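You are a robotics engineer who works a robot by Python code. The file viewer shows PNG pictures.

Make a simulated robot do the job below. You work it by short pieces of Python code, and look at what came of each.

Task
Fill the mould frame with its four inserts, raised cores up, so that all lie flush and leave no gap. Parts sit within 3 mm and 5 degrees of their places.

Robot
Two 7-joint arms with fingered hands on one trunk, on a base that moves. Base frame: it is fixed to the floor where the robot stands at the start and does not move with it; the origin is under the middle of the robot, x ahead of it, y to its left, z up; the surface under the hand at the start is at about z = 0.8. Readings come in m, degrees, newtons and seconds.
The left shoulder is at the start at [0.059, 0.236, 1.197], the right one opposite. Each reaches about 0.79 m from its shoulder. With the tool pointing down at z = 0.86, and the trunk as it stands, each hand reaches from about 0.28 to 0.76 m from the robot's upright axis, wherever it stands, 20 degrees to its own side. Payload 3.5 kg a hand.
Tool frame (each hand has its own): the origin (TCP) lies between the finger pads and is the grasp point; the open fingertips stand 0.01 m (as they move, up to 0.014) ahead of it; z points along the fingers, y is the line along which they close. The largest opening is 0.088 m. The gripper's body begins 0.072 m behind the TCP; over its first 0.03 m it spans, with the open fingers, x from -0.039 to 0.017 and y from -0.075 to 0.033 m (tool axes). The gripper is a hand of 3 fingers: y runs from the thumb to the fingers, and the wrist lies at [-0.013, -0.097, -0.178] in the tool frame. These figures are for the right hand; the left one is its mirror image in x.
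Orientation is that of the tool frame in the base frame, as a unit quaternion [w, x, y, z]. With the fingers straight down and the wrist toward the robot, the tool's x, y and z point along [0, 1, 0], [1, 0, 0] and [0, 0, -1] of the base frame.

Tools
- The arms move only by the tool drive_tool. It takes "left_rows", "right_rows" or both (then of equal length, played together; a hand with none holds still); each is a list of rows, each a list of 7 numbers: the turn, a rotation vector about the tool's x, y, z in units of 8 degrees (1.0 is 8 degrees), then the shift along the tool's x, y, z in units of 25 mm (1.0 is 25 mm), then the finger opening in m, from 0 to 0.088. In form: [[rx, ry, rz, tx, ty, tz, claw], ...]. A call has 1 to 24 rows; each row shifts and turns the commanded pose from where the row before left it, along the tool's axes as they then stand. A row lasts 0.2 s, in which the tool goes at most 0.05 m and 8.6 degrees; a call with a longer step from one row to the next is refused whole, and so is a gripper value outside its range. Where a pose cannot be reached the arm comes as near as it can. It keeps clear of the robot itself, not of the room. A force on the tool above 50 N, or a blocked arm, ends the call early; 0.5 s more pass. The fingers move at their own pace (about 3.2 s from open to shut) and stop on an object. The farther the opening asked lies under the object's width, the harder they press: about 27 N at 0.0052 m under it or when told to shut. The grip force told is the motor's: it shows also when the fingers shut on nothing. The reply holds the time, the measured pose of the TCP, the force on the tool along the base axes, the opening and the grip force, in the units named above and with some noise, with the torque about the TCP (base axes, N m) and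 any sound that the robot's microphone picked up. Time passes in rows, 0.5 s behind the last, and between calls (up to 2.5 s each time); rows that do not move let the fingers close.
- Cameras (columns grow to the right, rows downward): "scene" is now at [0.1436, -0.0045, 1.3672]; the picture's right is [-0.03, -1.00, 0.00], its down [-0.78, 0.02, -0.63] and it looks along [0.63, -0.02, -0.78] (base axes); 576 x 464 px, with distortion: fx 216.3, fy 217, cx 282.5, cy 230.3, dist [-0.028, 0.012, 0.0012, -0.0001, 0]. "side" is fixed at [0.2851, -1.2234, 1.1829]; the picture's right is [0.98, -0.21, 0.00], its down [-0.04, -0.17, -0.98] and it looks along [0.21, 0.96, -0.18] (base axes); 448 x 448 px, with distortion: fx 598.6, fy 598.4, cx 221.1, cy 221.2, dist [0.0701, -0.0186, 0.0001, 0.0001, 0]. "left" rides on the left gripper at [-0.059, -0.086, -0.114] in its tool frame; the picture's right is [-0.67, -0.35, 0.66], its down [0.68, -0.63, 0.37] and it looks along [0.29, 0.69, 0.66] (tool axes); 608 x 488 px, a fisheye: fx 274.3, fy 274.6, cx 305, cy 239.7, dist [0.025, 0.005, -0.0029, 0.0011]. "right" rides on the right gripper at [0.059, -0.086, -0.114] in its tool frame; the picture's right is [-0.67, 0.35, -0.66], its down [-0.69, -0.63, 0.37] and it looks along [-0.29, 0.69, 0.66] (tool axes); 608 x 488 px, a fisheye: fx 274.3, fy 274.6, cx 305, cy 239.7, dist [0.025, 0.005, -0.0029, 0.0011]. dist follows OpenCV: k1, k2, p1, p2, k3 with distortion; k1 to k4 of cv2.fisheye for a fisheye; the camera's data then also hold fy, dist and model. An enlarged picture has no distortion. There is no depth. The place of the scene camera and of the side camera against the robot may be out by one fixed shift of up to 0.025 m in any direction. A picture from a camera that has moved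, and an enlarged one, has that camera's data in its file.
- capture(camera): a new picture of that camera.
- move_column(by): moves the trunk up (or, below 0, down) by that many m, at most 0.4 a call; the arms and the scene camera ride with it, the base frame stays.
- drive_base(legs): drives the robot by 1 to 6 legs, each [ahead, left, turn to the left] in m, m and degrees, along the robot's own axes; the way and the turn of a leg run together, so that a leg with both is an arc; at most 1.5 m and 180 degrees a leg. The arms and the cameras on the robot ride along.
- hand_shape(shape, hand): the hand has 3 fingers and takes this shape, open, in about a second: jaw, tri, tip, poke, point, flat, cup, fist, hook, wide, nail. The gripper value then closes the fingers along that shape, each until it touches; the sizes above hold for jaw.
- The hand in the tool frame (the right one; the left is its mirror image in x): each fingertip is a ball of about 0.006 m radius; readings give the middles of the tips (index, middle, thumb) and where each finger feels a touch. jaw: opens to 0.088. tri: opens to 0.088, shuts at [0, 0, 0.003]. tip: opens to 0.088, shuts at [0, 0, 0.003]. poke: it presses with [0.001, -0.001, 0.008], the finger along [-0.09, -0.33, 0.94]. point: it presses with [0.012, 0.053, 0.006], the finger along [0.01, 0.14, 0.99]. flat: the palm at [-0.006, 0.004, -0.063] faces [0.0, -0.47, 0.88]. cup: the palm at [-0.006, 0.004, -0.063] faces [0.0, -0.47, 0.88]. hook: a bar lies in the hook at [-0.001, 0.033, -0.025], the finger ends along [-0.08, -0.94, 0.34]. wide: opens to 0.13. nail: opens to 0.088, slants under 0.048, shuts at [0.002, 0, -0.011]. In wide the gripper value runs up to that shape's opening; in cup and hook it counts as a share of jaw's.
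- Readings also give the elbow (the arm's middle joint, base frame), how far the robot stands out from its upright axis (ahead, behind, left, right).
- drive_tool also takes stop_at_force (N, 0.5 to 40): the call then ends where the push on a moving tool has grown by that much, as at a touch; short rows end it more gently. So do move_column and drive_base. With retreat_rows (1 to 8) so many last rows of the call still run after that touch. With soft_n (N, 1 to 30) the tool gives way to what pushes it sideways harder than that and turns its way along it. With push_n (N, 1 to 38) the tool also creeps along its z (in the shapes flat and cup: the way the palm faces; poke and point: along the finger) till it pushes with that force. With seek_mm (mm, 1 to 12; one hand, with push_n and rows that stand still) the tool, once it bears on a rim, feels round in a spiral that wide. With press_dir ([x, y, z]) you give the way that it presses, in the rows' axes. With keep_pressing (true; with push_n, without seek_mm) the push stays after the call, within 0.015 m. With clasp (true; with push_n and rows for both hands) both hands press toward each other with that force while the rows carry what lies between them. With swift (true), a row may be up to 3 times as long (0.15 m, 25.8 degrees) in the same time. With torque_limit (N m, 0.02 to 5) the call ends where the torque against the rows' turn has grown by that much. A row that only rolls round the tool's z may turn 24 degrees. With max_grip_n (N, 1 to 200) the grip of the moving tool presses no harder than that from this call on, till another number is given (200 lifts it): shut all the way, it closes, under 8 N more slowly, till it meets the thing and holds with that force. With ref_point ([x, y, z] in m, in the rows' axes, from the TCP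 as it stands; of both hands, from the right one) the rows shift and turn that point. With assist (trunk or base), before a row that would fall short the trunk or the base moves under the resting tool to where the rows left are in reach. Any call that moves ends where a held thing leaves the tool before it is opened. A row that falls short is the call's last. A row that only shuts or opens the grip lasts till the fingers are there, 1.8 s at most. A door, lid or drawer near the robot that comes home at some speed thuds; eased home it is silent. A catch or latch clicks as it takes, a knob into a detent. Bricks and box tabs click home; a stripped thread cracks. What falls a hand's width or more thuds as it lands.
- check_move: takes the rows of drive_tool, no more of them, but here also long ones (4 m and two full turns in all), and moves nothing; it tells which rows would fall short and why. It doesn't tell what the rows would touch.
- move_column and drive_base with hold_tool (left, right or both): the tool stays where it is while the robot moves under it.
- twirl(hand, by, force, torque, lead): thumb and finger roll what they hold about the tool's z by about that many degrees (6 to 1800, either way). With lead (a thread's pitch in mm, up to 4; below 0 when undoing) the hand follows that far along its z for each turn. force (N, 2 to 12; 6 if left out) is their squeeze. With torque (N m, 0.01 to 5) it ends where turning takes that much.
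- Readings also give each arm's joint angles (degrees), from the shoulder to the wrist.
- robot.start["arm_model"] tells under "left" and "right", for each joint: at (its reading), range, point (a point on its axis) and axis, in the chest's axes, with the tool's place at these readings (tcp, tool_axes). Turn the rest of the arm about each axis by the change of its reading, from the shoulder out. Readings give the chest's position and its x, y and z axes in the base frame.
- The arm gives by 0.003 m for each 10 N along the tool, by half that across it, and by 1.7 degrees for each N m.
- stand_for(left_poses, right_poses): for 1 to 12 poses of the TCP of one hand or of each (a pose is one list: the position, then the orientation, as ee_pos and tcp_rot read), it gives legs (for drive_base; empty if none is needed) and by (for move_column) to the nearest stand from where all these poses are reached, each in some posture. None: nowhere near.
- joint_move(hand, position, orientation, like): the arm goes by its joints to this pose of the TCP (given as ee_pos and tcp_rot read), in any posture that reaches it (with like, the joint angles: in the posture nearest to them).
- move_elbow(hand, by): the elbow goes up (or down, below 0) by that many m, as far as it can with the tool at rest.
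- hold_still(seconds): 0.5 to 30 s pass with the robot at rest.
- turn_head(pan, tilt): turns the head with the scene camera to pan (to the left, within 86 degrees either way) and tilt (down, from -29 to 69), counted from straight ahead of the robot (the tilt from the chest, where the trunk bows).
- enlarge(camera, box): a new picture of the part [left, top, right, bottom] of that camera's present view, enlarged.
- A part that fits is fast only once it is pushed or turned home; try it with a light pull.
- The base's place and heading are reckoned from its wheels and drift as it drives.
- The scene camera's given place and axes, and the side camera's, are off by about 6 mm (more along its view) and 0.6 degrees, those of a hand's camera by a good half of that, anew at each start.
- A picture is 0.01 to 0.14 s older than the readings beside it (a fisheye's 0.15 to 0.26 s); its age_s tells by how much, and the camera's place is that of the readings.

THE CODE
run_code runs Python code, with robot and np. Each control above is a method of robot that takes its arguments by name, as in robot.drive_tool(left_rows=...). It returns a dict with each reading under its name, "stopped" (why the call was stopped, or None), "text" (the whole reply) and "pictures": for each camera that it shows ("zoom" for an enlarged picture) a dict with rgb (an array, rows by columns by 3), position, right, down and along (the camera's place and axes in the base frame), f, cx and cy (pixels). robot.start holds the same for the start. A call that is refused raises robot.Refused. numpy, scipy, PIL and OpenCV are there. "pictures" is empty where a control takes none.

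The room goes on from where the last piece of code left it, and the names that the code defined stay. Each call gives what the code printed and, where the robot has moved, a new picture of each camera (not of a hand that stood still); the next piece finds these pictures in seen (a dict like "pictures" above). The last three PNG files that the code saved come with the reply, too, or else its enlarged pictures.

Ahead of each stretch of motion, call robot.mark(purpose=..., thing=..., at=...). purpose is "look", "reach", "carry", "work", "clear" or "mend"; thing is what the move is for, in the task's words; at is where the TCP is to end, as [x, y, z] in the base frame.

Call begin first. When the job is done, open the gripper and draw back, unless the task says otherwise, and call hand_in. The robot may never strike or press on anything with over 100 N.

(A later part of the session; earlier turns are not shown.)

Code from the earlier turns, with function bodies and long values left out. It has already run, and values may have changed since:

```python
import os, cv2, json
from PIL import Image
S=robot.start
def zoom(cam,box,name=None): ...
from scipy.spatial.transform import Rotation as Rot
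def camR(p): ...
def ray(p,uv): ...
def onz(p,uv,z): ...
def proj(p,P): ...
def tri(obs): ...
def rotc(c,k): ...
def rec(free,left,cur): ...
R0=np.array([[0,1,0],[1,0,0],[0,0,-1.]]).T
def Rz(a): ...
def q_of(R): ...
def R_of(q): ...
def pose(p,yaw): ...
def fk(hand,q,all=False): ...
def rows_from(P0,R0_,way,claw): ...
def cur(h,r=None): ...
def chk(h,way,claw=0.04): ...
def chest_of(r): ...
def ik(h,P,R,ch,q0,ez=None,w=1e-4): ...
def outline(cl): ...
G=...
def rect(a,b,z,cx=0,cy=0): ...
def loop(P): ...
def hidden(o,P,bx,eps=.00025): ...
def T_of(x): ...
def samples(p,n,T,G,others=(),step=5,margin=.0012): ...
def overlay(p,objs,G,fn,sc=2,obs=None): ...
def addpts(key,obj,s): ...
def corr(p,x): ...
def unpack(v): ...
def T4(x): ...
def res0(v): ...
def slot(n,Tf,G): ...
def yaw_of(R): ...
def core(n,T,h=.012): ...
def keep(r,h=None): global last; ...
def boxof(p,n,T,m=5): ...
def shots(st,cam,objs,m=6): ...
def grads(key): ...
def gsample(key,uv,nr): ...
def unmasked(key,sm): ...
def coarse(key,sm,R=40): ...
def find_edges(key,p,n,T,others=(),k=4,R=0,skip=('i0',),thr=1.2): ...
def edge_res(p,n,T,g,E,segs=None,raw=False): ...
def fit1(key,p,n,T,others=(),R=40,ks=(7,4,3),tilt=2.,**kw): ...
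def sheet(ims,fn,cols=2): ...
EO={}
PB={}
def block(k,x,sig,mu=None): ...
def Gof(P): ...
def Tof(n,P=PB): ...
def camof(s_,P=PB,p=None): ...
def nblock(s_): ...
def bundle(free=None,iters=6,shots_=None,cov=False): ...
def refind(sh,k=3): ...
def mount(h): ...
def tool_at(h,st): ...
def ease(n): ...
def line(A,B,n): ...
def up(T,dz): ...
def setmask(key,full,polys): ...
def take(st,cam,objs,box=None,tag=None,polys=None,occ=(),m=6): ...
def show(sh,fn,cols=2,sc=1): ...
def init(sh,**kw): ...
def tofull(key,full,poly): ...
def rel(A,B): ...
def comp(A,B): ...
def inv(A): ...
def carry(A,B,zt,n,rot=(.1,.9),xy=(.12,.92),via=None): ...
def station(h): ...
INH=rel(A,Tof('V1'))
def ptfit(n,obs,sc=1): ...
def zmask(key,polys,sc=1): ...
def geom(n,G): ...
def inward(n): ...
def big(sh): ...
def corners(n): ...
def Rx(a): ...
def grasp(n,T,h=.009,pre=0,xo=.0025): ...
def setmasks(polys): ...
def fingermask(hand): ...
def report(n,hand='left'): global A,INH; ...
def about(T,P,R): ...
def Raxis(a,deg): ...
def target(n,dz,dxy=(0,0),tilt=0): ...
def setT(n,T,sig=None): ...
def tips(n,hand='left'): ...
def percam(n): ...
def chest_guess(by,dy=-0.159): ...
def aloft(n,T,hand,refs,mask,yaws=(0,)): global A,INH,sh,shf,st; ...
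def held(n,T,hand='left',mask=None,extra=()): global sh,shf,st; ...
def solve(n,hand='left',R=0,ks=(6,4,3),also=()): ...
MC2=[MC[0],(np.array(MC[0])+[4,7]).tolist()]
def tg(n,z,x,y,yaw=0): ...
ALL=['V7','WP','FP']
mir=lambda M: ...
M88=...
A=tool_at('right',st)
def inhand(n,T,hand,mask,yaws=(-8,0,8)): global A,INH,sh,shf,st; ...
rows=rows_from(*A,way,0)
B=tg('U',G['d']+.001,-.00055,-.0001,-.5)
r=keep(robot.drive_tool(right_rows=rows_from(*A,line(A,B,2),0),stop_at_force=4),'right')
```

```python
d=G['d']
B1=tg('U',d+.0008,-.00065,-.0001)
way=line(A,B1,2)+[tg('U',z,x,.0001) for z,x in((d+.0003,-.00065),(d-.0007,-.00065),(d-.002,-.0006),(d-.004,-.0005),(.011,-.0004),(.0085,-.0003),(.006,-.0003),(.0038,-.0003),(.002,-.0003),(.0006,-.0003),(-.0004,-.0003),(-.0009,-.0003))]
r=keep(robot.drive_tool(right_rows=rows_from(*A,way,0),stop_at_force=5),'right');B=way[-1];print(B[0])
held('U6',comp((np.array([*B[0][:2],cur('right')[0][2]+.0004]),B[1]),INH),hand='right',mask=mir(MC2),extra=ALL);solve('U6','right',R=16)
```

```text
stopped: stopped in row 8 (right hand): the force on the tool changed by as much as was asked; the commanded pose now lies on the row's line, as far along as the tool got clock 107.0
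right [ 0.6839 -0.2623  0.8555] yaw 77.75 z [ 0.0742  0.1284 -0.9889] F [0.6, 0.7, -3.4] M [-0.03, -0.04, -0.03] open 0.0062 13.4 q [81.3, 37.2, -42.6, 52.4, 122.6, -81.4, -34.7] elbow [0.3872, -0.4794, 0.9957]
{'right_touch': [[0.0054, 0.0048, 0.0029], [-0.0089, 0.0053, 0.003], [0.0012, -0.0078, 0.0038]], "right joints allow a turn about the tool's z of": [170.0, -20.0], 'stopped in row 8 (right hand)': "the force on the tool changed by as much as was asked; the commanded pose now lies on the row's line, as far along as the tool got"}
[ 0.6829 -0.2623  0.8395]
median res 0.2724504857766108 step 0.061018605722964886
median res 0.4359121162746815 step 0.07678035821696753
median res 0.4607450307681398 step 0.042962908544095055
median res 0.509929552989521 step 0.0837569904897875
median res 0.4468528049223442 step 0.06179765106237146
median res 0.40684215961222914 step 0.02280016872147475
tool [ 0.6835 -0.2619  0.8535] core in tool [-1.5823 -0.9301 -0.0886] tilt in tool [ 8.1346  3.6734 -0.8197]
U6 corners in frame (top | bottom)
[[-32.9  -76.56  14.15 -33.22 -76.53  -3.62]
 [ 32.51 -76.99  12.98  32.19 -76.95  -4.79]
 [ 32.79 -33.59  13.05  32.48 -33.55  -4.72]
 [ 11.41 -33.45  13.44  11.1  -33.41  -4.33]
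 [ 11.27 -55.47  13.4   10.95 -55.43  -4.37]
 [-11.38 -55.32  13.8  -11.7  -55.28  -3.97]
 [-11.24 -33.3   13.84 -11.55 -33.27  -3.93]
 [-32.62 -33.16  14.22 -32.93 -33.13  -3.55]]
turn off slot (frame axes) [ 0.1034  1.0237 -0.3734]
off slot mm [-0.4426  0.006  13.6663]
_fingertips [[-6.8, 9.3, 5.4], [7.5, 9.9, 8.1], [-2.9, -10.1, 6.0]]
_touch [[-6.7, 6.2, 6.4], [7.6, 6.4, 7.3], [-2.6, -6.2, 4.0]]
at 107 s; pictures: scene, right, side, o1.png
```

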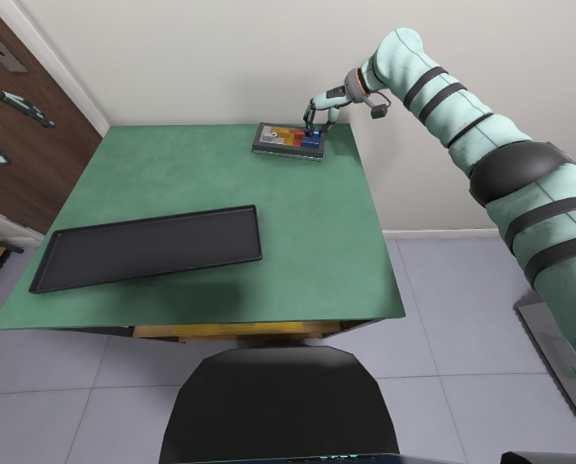

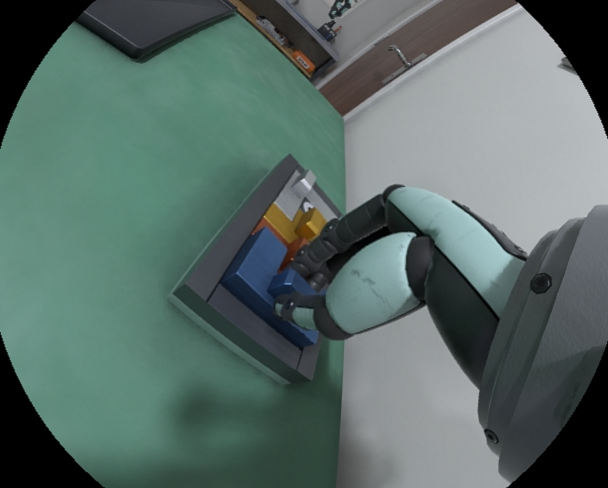

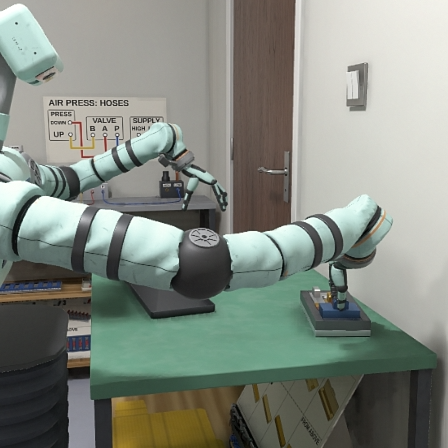

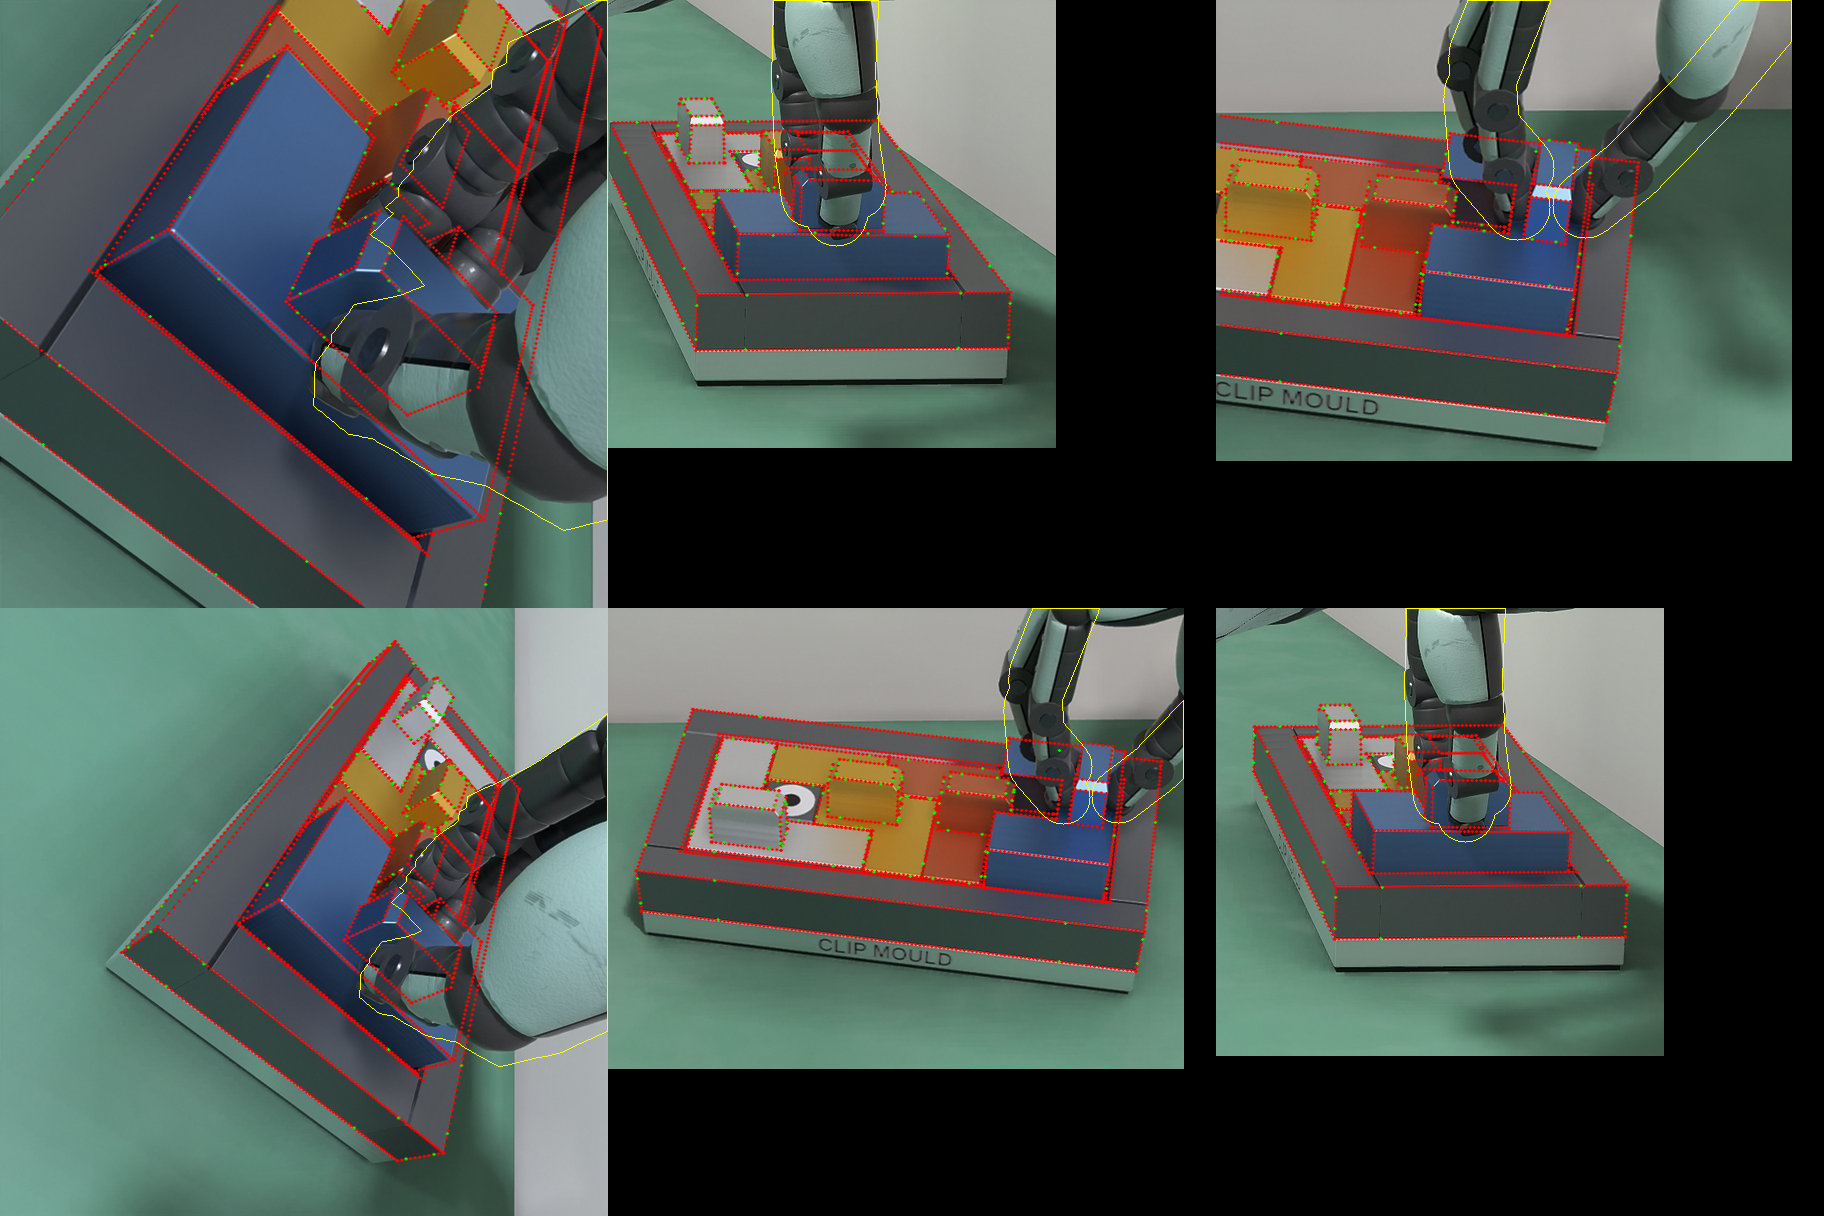

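```python
B1=tg('U',.0105,-.0003,.0003);B=tg('U',-.0008,-.0003,.0003)
way=line(A,B1,3)+[(B1[0]+(B[0]-B1[0])*s,B[1]) for s in(.17,.36,.55,.72,.86,.95,1)]
r=keep(robot.drive_tool(right_rows=rows_from(*A,way,0),stop_at_force=7),'right');print(B[0])
held('U7',comp((np.array([*B[0][:2],cur('right')[0][2]]),B[1]),INH),hand='right',mask=mir(MC2),extra=ALL);solve('U7','right',R=12)
```

```text
stopped: None clock 109.3
right [ 0.6843 -0.2614  0.8399] yaw 78.41 z [ 0.0927  0.1207 -0.9884] F [1.0, 0.4, -1.1] M [0.02, -0.01, 0.05] open 0.0062 14.0 q [79.9, 36.6, -42.5, 52.8, 120.9, -79.7, -36.6] elbow [0.3836, -0.485, 0.988]
{'right_touch': [[0.006, 0.0053, 0.0032], [-0.0088, 0.0047, 0.0025], [0.0009, -0.0069, 0.0038]], "right joints allow a turn about the tool's z of": [170.0, -20.0]}
[ 0.6833 -0.2615  0.839 ]
median res 0.29901426406608567 step 0.04011645802023979
median res 0.4709472045150549 step 0.08333229211299795
median res 0.44230101421993606 step 0.07030401723523887
median res 0.47873223878642646 step 0.06799615110554227
median res 0.43716771402541177 step 0.061156055843243004
median res 0.3946015467845478 step 0.018563050449342026
tool [ 0.6827 -0.261   0.8406] core in tool [-1.8405 -0.397   0.4041] tilt in tool [ 8.4351  3.8073 -0.4489]
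U7 corners in frame (top | bottom)
[[-33.4  -75.33   0.47 -33.41 -75.5  -17.31]
 [ 32.02 -75.75   0.42  32.01 -75.91 -17.35]
 [ 32.3  -32.35   0.02  32.29 -32.51 -17.75]
 [ 10.92 -32.21   0.03  10.9  -32.38 -17.74]
 [ 10.78 -54.23   0.24  10.76 -54.4  -17.53]
 [-11.88 -54.09   0.25 -11.89 -54.25 -17.52]
 [-11.74 -32.07   0.05 -11.75 -32.23 -17.72]
 [-33.12 -31.93   0.06 -33.13 -32.1  -17.71]]
turn off slot (frame axes) [-0.5316  0.04   -0.3634]
off slot mm [-0.6312  1.0409  0.4301]
_fingertips [[-7.1, 8.6, 5.9], [7.1, 9.3, 8.5], [-3.1, -10.7, 6.3]]
_touch [[-7.6, 6.1, 6.6], [7.1, 5.2, 8.1], [-2.5, -5.9, 4.5]]
at 109 s; pictures: scene, right, side, o1.png
```

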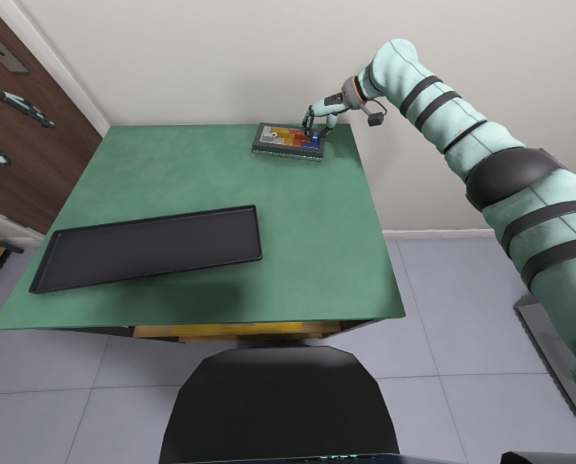

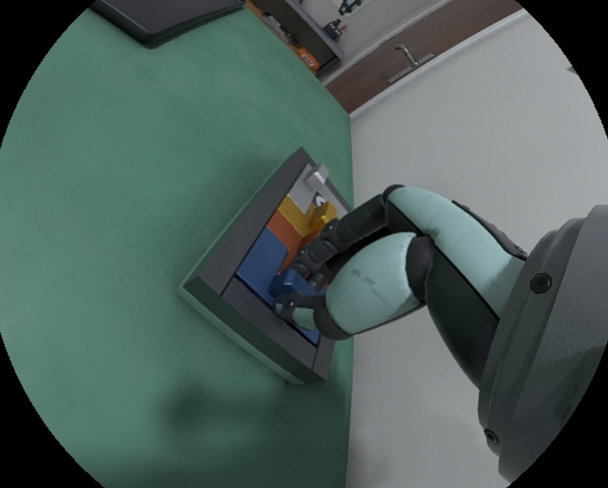

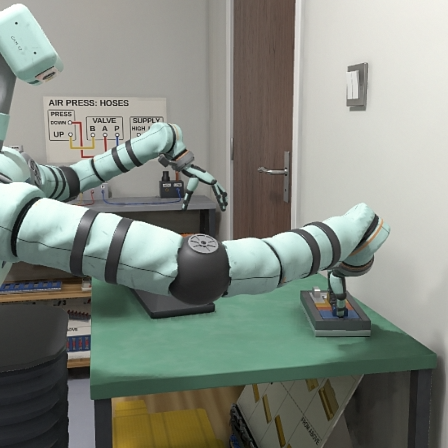

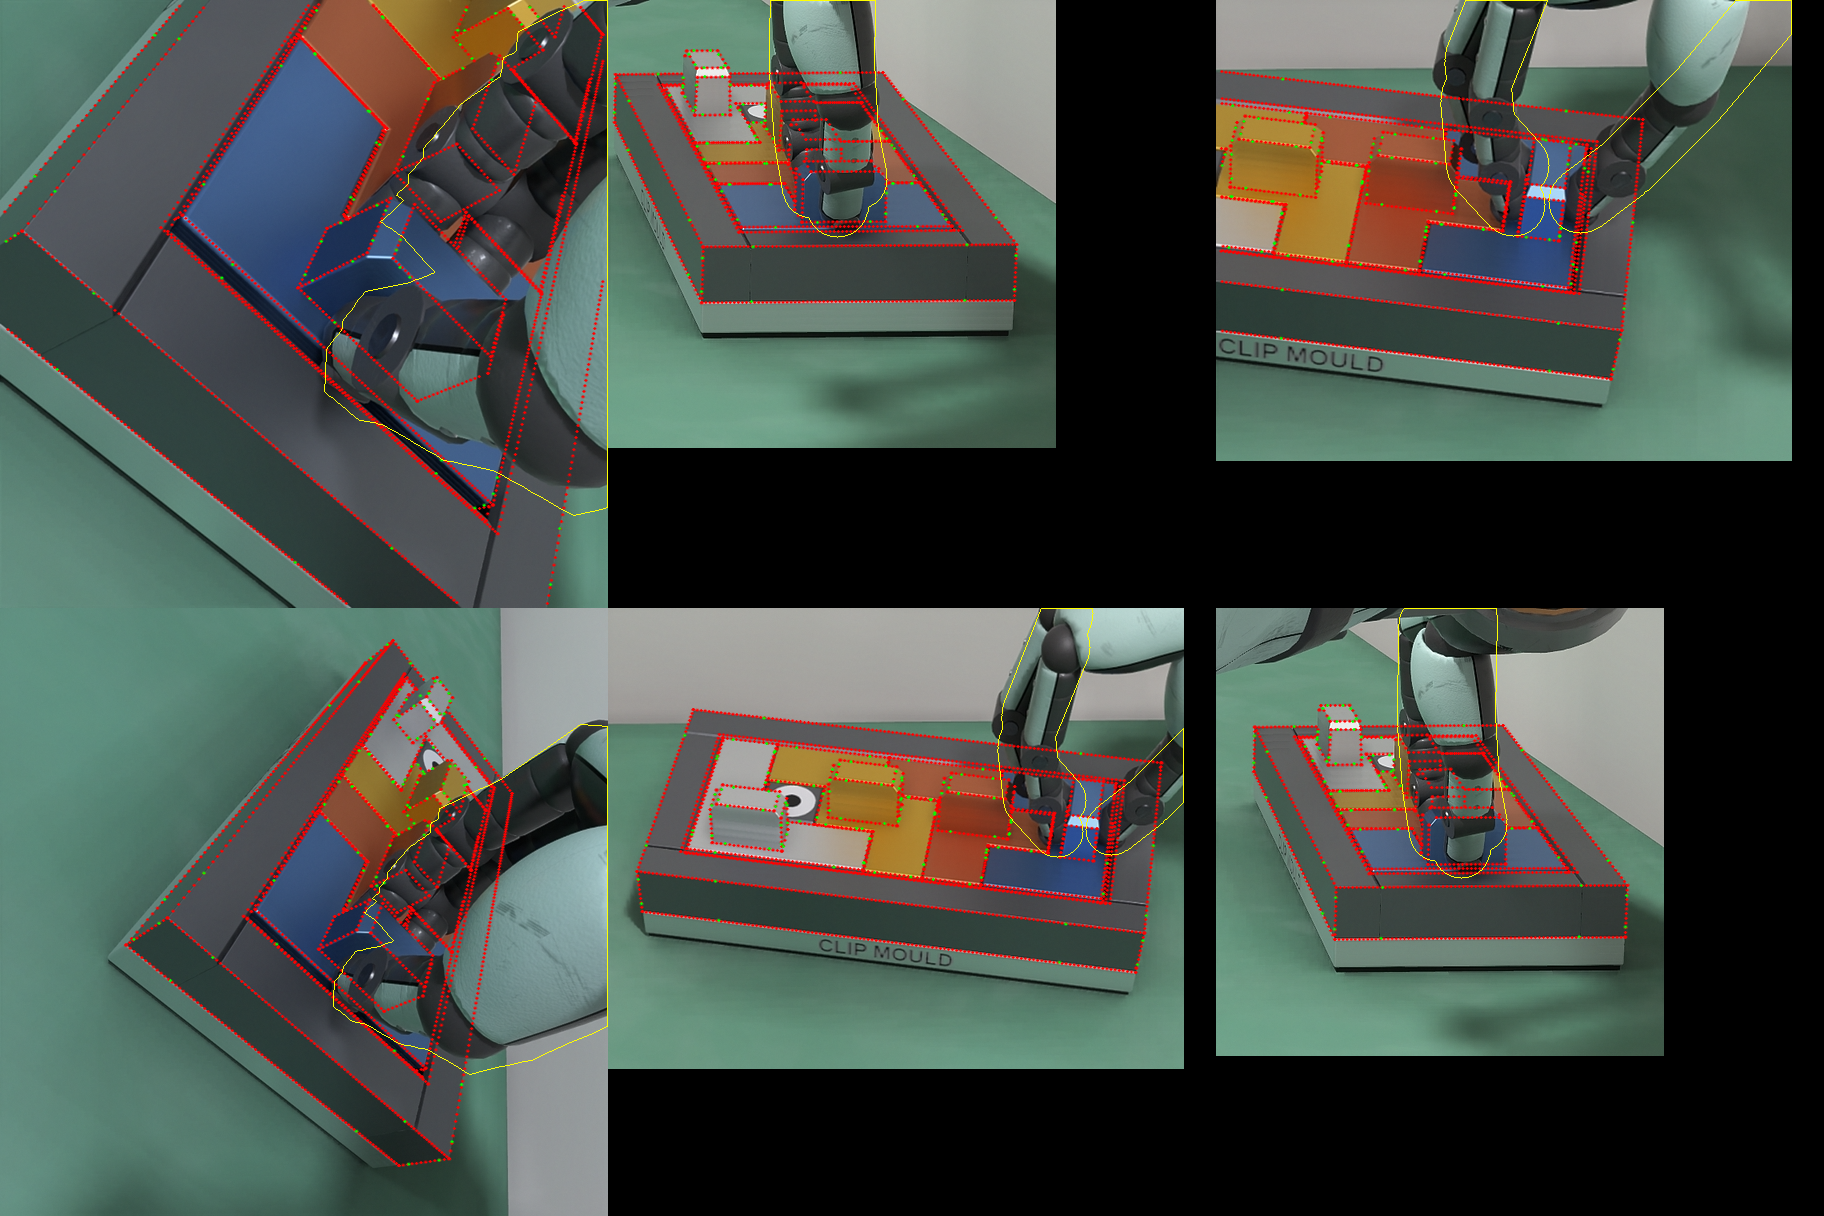

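```python
Tf=Tof('frame');A1=(A[0]+Tf[1]@[0,-.0007,0],A[1])
END=(np.array([.53,-.40,.95]),Rz(45)@R0)
robot.mark(purpose='clear',thing='blue insert',at=END[0].tolist())
wr=[up(A1,.003)]+carry(up(A1,.003),END,.905,15,xy=(.2,1),rot=(.25,1));RR=rows_from(*A1,wr,[.02]*4+[.088]*12)
c=robot.check_move(right_rows=RR);print(c['text']);assert 'every row' in c['text']
r=keep(robot.drive_tool(right_rows=rows_from(*A,[A1,A1],[0,.02])),'right');print(r['right_fingertips'])
assert r['right_opening']>.016
r=keep(robot.drive_tool(right_rows=RR))
st=station('right');setT('UP',slot('U',Tof('frame'),G),[2,2,2,1,1,2]);ALL4=ALL+['UP']
sh=[take(st,'scene',['frame',*ALL4],m=3),take(st,'side',['frame',*ALL4]),take(st,'scene',['UP','frame',*ALL],m=8)];shf=[]
PB[f'nd{st}']=PB['nd13'].copy()
EO[sh[0]['key'],'frame']=fit1(sh[0]['key'],camof(sh[0]),'frame',Tof('frame'),[(m,Tof(m)) for m in ALL4],R=30,tilt=.5)[1]
fr=[f'ns{st}',f'nd{st}',*ALL4];bundle(fr[:1],shots_=sh)
for k in(5,4,3): refind(sh,k);bundle(fr,shots_=sh)
for n in ALL4:
    Sl=slot(n[0],Tf,G);print(n,'off mm',(Tf[1].T@(Tof(n)[0]-Sl[0])*1000).round(2),'deg',(Tf[1].T@Rot.from_matrix(Tof(n)[1]@Sl[1].T).as_rotvec(degrees=True)).round(2))
big(sh[:2])
p=robot.capture(camera='side')['pictures']['side'];p0=S['pictures']['side']
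Image.fromarray(cv2.resize(np.dstack([p0['rgb'][...,1],p['rgb'][...,1],p['rgb'][...,1]])[230:400,80:440],None,fx=3,fy=3,interpolation=cv2.INTER_CUBIC)).save('o3.png')
```

```text
every row is in reach
right fingertips at the last pose, as now bent (base frame): [[0.533, -0.39, 0.944], [0.544, -0.4, 0.945], [0.523, -0.407, 0.946]]
stopped: None clock 110.9
right [ 0.6819 -0.2623  0.8423] yaw 78.41 z [ 0.0929  0.1226 -0.9881] F [-0.3, 1.0, 6.8] M [-0.04, 0.0, -0.04] open 0.0247 0.0 q [79.9, 36.7, -42.5, 52.9, 121.0, -79.8, -36.5] elbow [0.3841, -0.4807, 0.989]
{'right_touch': [None, [-0.0084, 0.0271, 0.0029], [0.0031, -0.02, 0.0095]], "right joints allow a turn about the tool's z of": [170.0, -20.0]}
[[0.0044, 0.0162, 0.0034], [-0.0098, 0.0176, 0.0032], [-0.0003, -0.0181, 0.0018]]
stopped: None clock 115.1
left [0.5386 0.2782 0.949 ] yaw -10.96 z [ 0.0015  0.0013 -1.    ] F [0.6, -0.5, -0.5] M [-0.02, -0.01, -0.01] open 0.0832 0.1 q [32.4, 79.1, 6.8, 100.3, 106.0, -93.1, 35.5] elbow [0.186, 0.3691, 1.0095]
right [ 0.5311 -0.3986  0.9502] yaw 45.08 z [ 0.0034  0.0029 -1.    ] F [-0.3, 0.0, -0.2] M [-0.01, 0.05, 0.02] open 0.0869 0.0 q [70.3, 84.2, -41.1, 111.8, 116.3, -72.4, 21.0] elbow [0.2494, -0.6582, 1.0811]
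{"right joints allow a turn about the tool's z of": [100.0, -70.0]}
median res 0.18659829395407623 step 0.08578206352530117
median res 0.4683351398260807 step 0.08923432525406792
median res 0.45286051529085847 step 0.07149668392895221
median res 0.3902265650305792 step 0.016462539585404185
V7 off mm [-0.02  0.24  0.1 ] deg [ 0.1  -0.12 -0.1 ]
WP off mm [-0.45  0.45  0.09] deg [ 0.09 -0.18  0.1 ]
FP off mm [-0.58  0.77  0.1 ] deg [ 0.02 -0.15  0.23]
UP off mm [-0.15  1.14  0.45] deg [ 0.12 -1.5   0.16]
at 115 s; pictures: scene, right, side, o1.png, o2.png, o3.png
```

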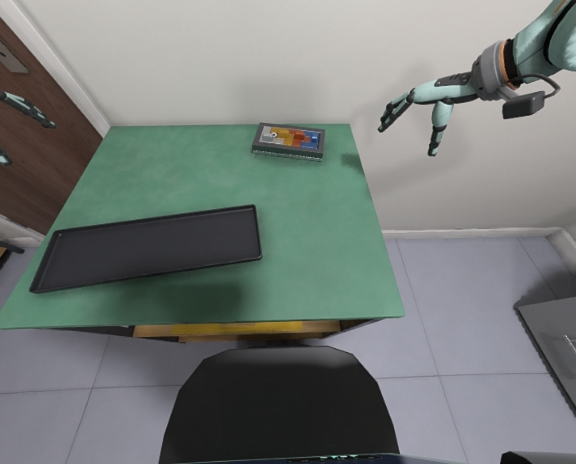

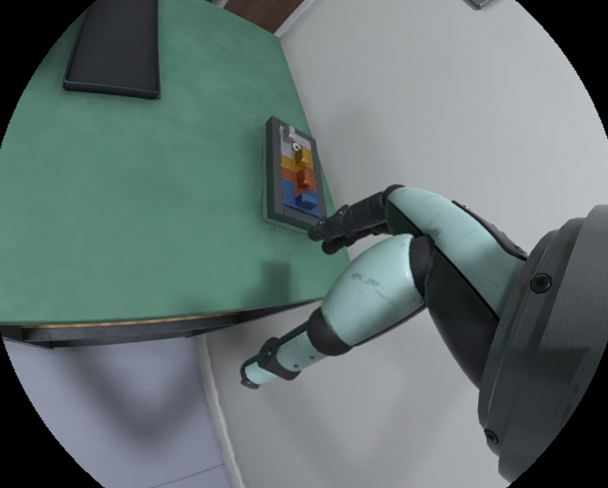

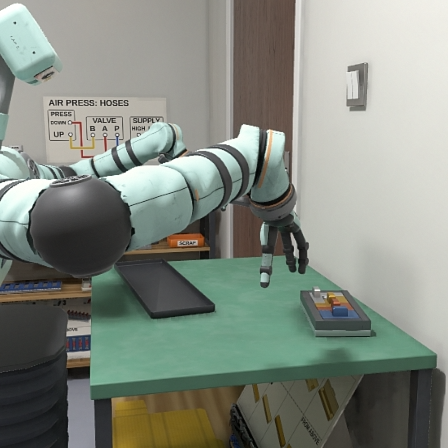

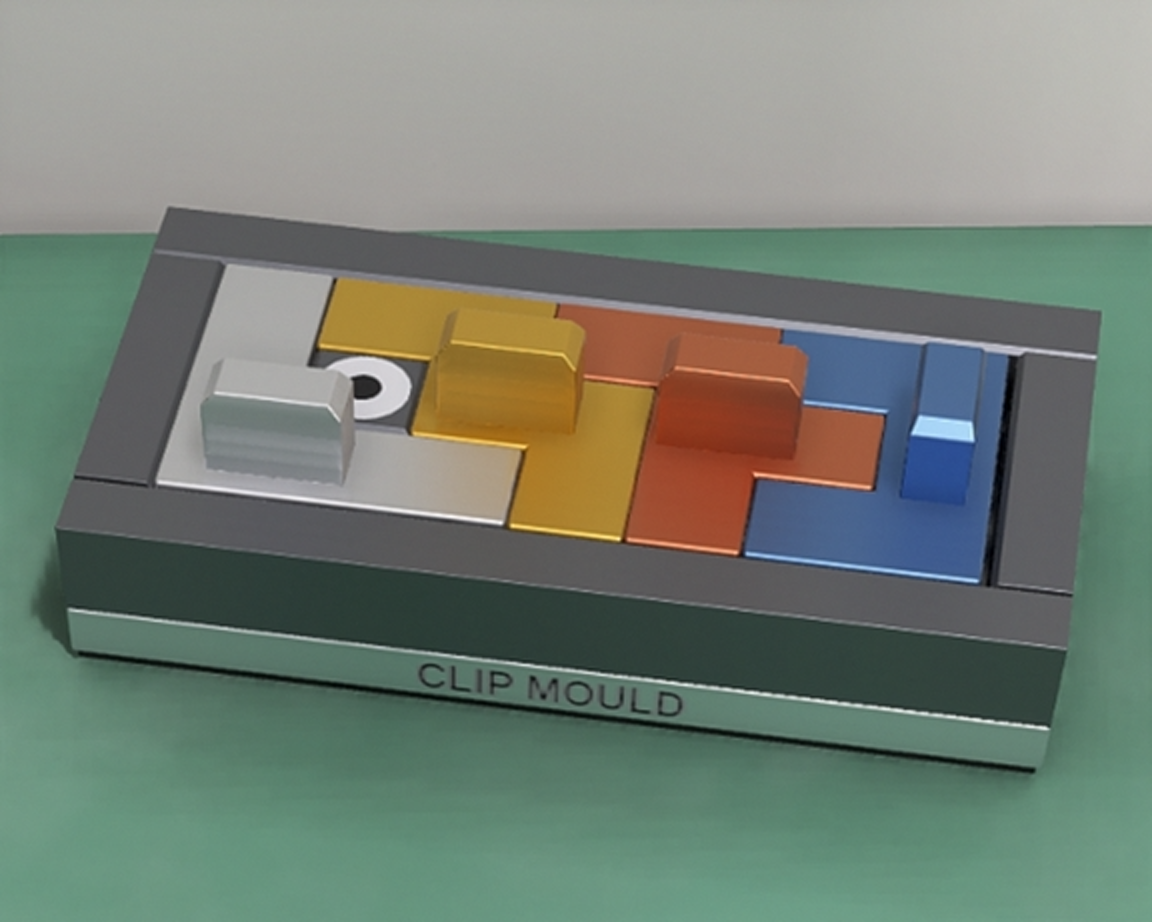

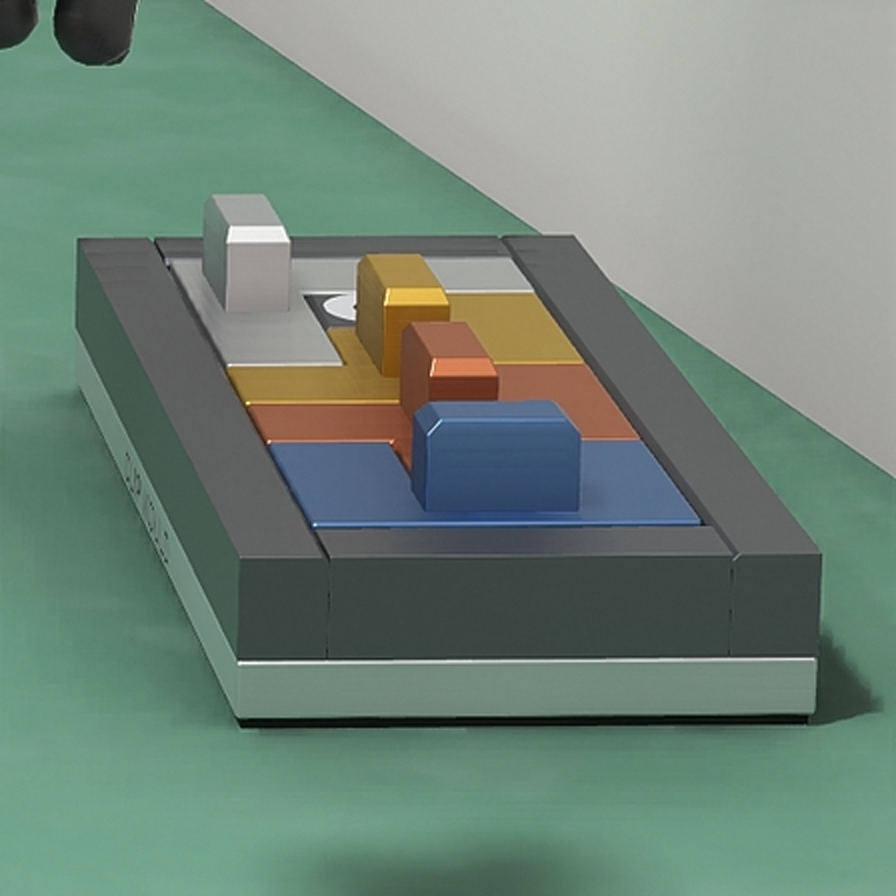

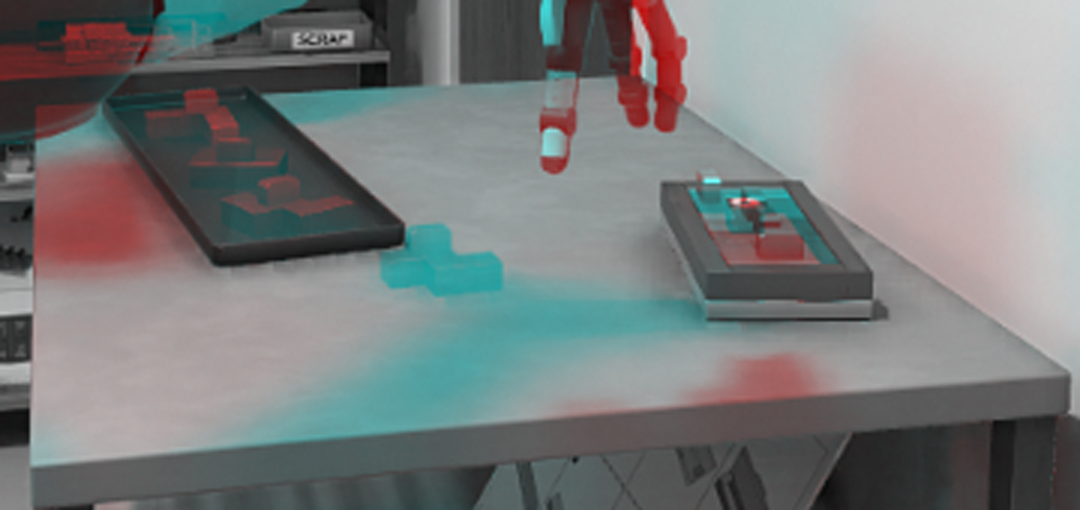

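```python
Sl=slot('U',Tf,G);setT('UP',(Sl[0]+Tf[1]@[-.0003,.001,0],Sl[1]))
sr=[take(st,'right',['frame',*ALL4],polys=mir(M88)),take(st,'right',['UP','frame',*ALL],polys=mir(M88),m=10)]
EO[sr[0]['key'],'frame']=fit1(sr[0]['key'],camof(sr[0]),'frame',Tof('frame'),[(m,Tof(m)) for m in ALL4],R=30,tilt=.5)[1];bundle([f'nr{st}'],shots_=sr)
for k in(4,3,3): refind(sh+sr,k);bundle(fr+[f'nr{st}'],shots_=sh+sr)
for n in ALL4:
    Sl=slot(n[0],Tf,G);print(n,'off mm',(Tf[1].T@(Tof(n)[0]-Sl[0])*1000).round(2),'deg',(Tf[1].T@Rot.from_matrix(Tof(n)[1]@Sl[1].T).as_rotvec(degrees=True)).round(2))
show([sh[1],sr[1]],'o1.png',2)
```

```text
median res 0.7008661088697488 step 0.0026070528415758805
median res 0.4543375934165403 step 0.07097852180218175
median res 0.39664599833220215 step 0.02936035212941098
median res 0.40036482896313574 step 0.02964125467884725
V7 off mm [0.01 0.26 0.06] deg [ 0.11 -0.04 -0.07]
WP off mm [-0.39  0.48  0.04] deg [ 0.12 -0.04  0.03]
FP off mm [-0.54  0.78  0.12] deg [ 0.07 -0.04 -0.06]
UP off mm [-0.59  1.16  0.2 ] deg [-0.06  0.02  0.05]
at 115 s; pictures: o1.png
```

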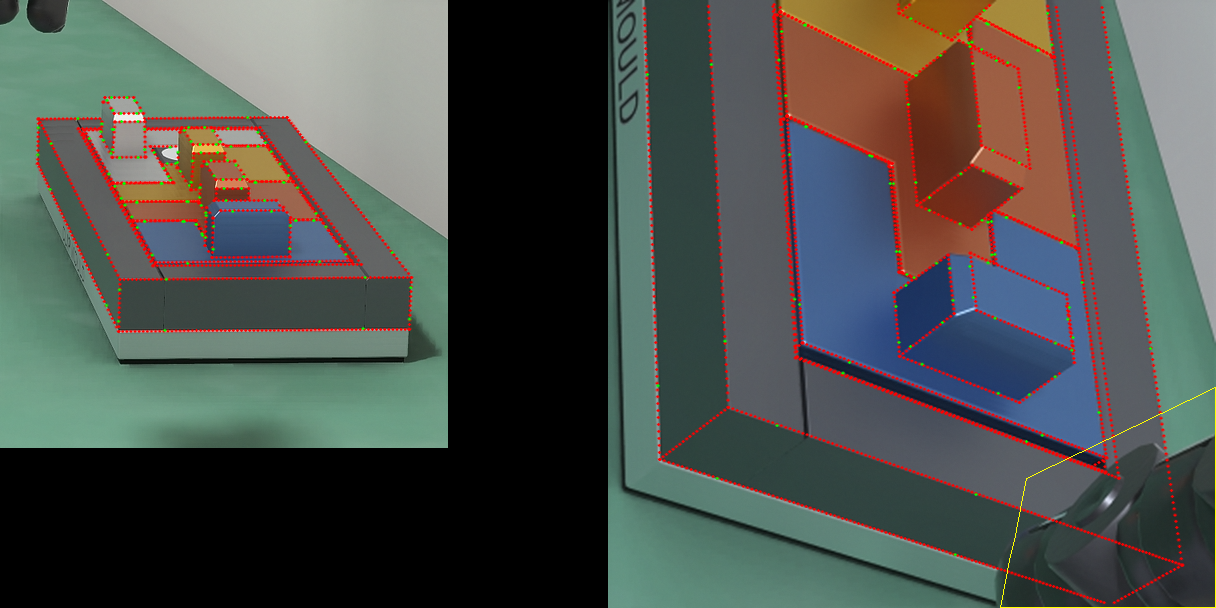

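Request:
hand_in()

```text
Handed in.
```

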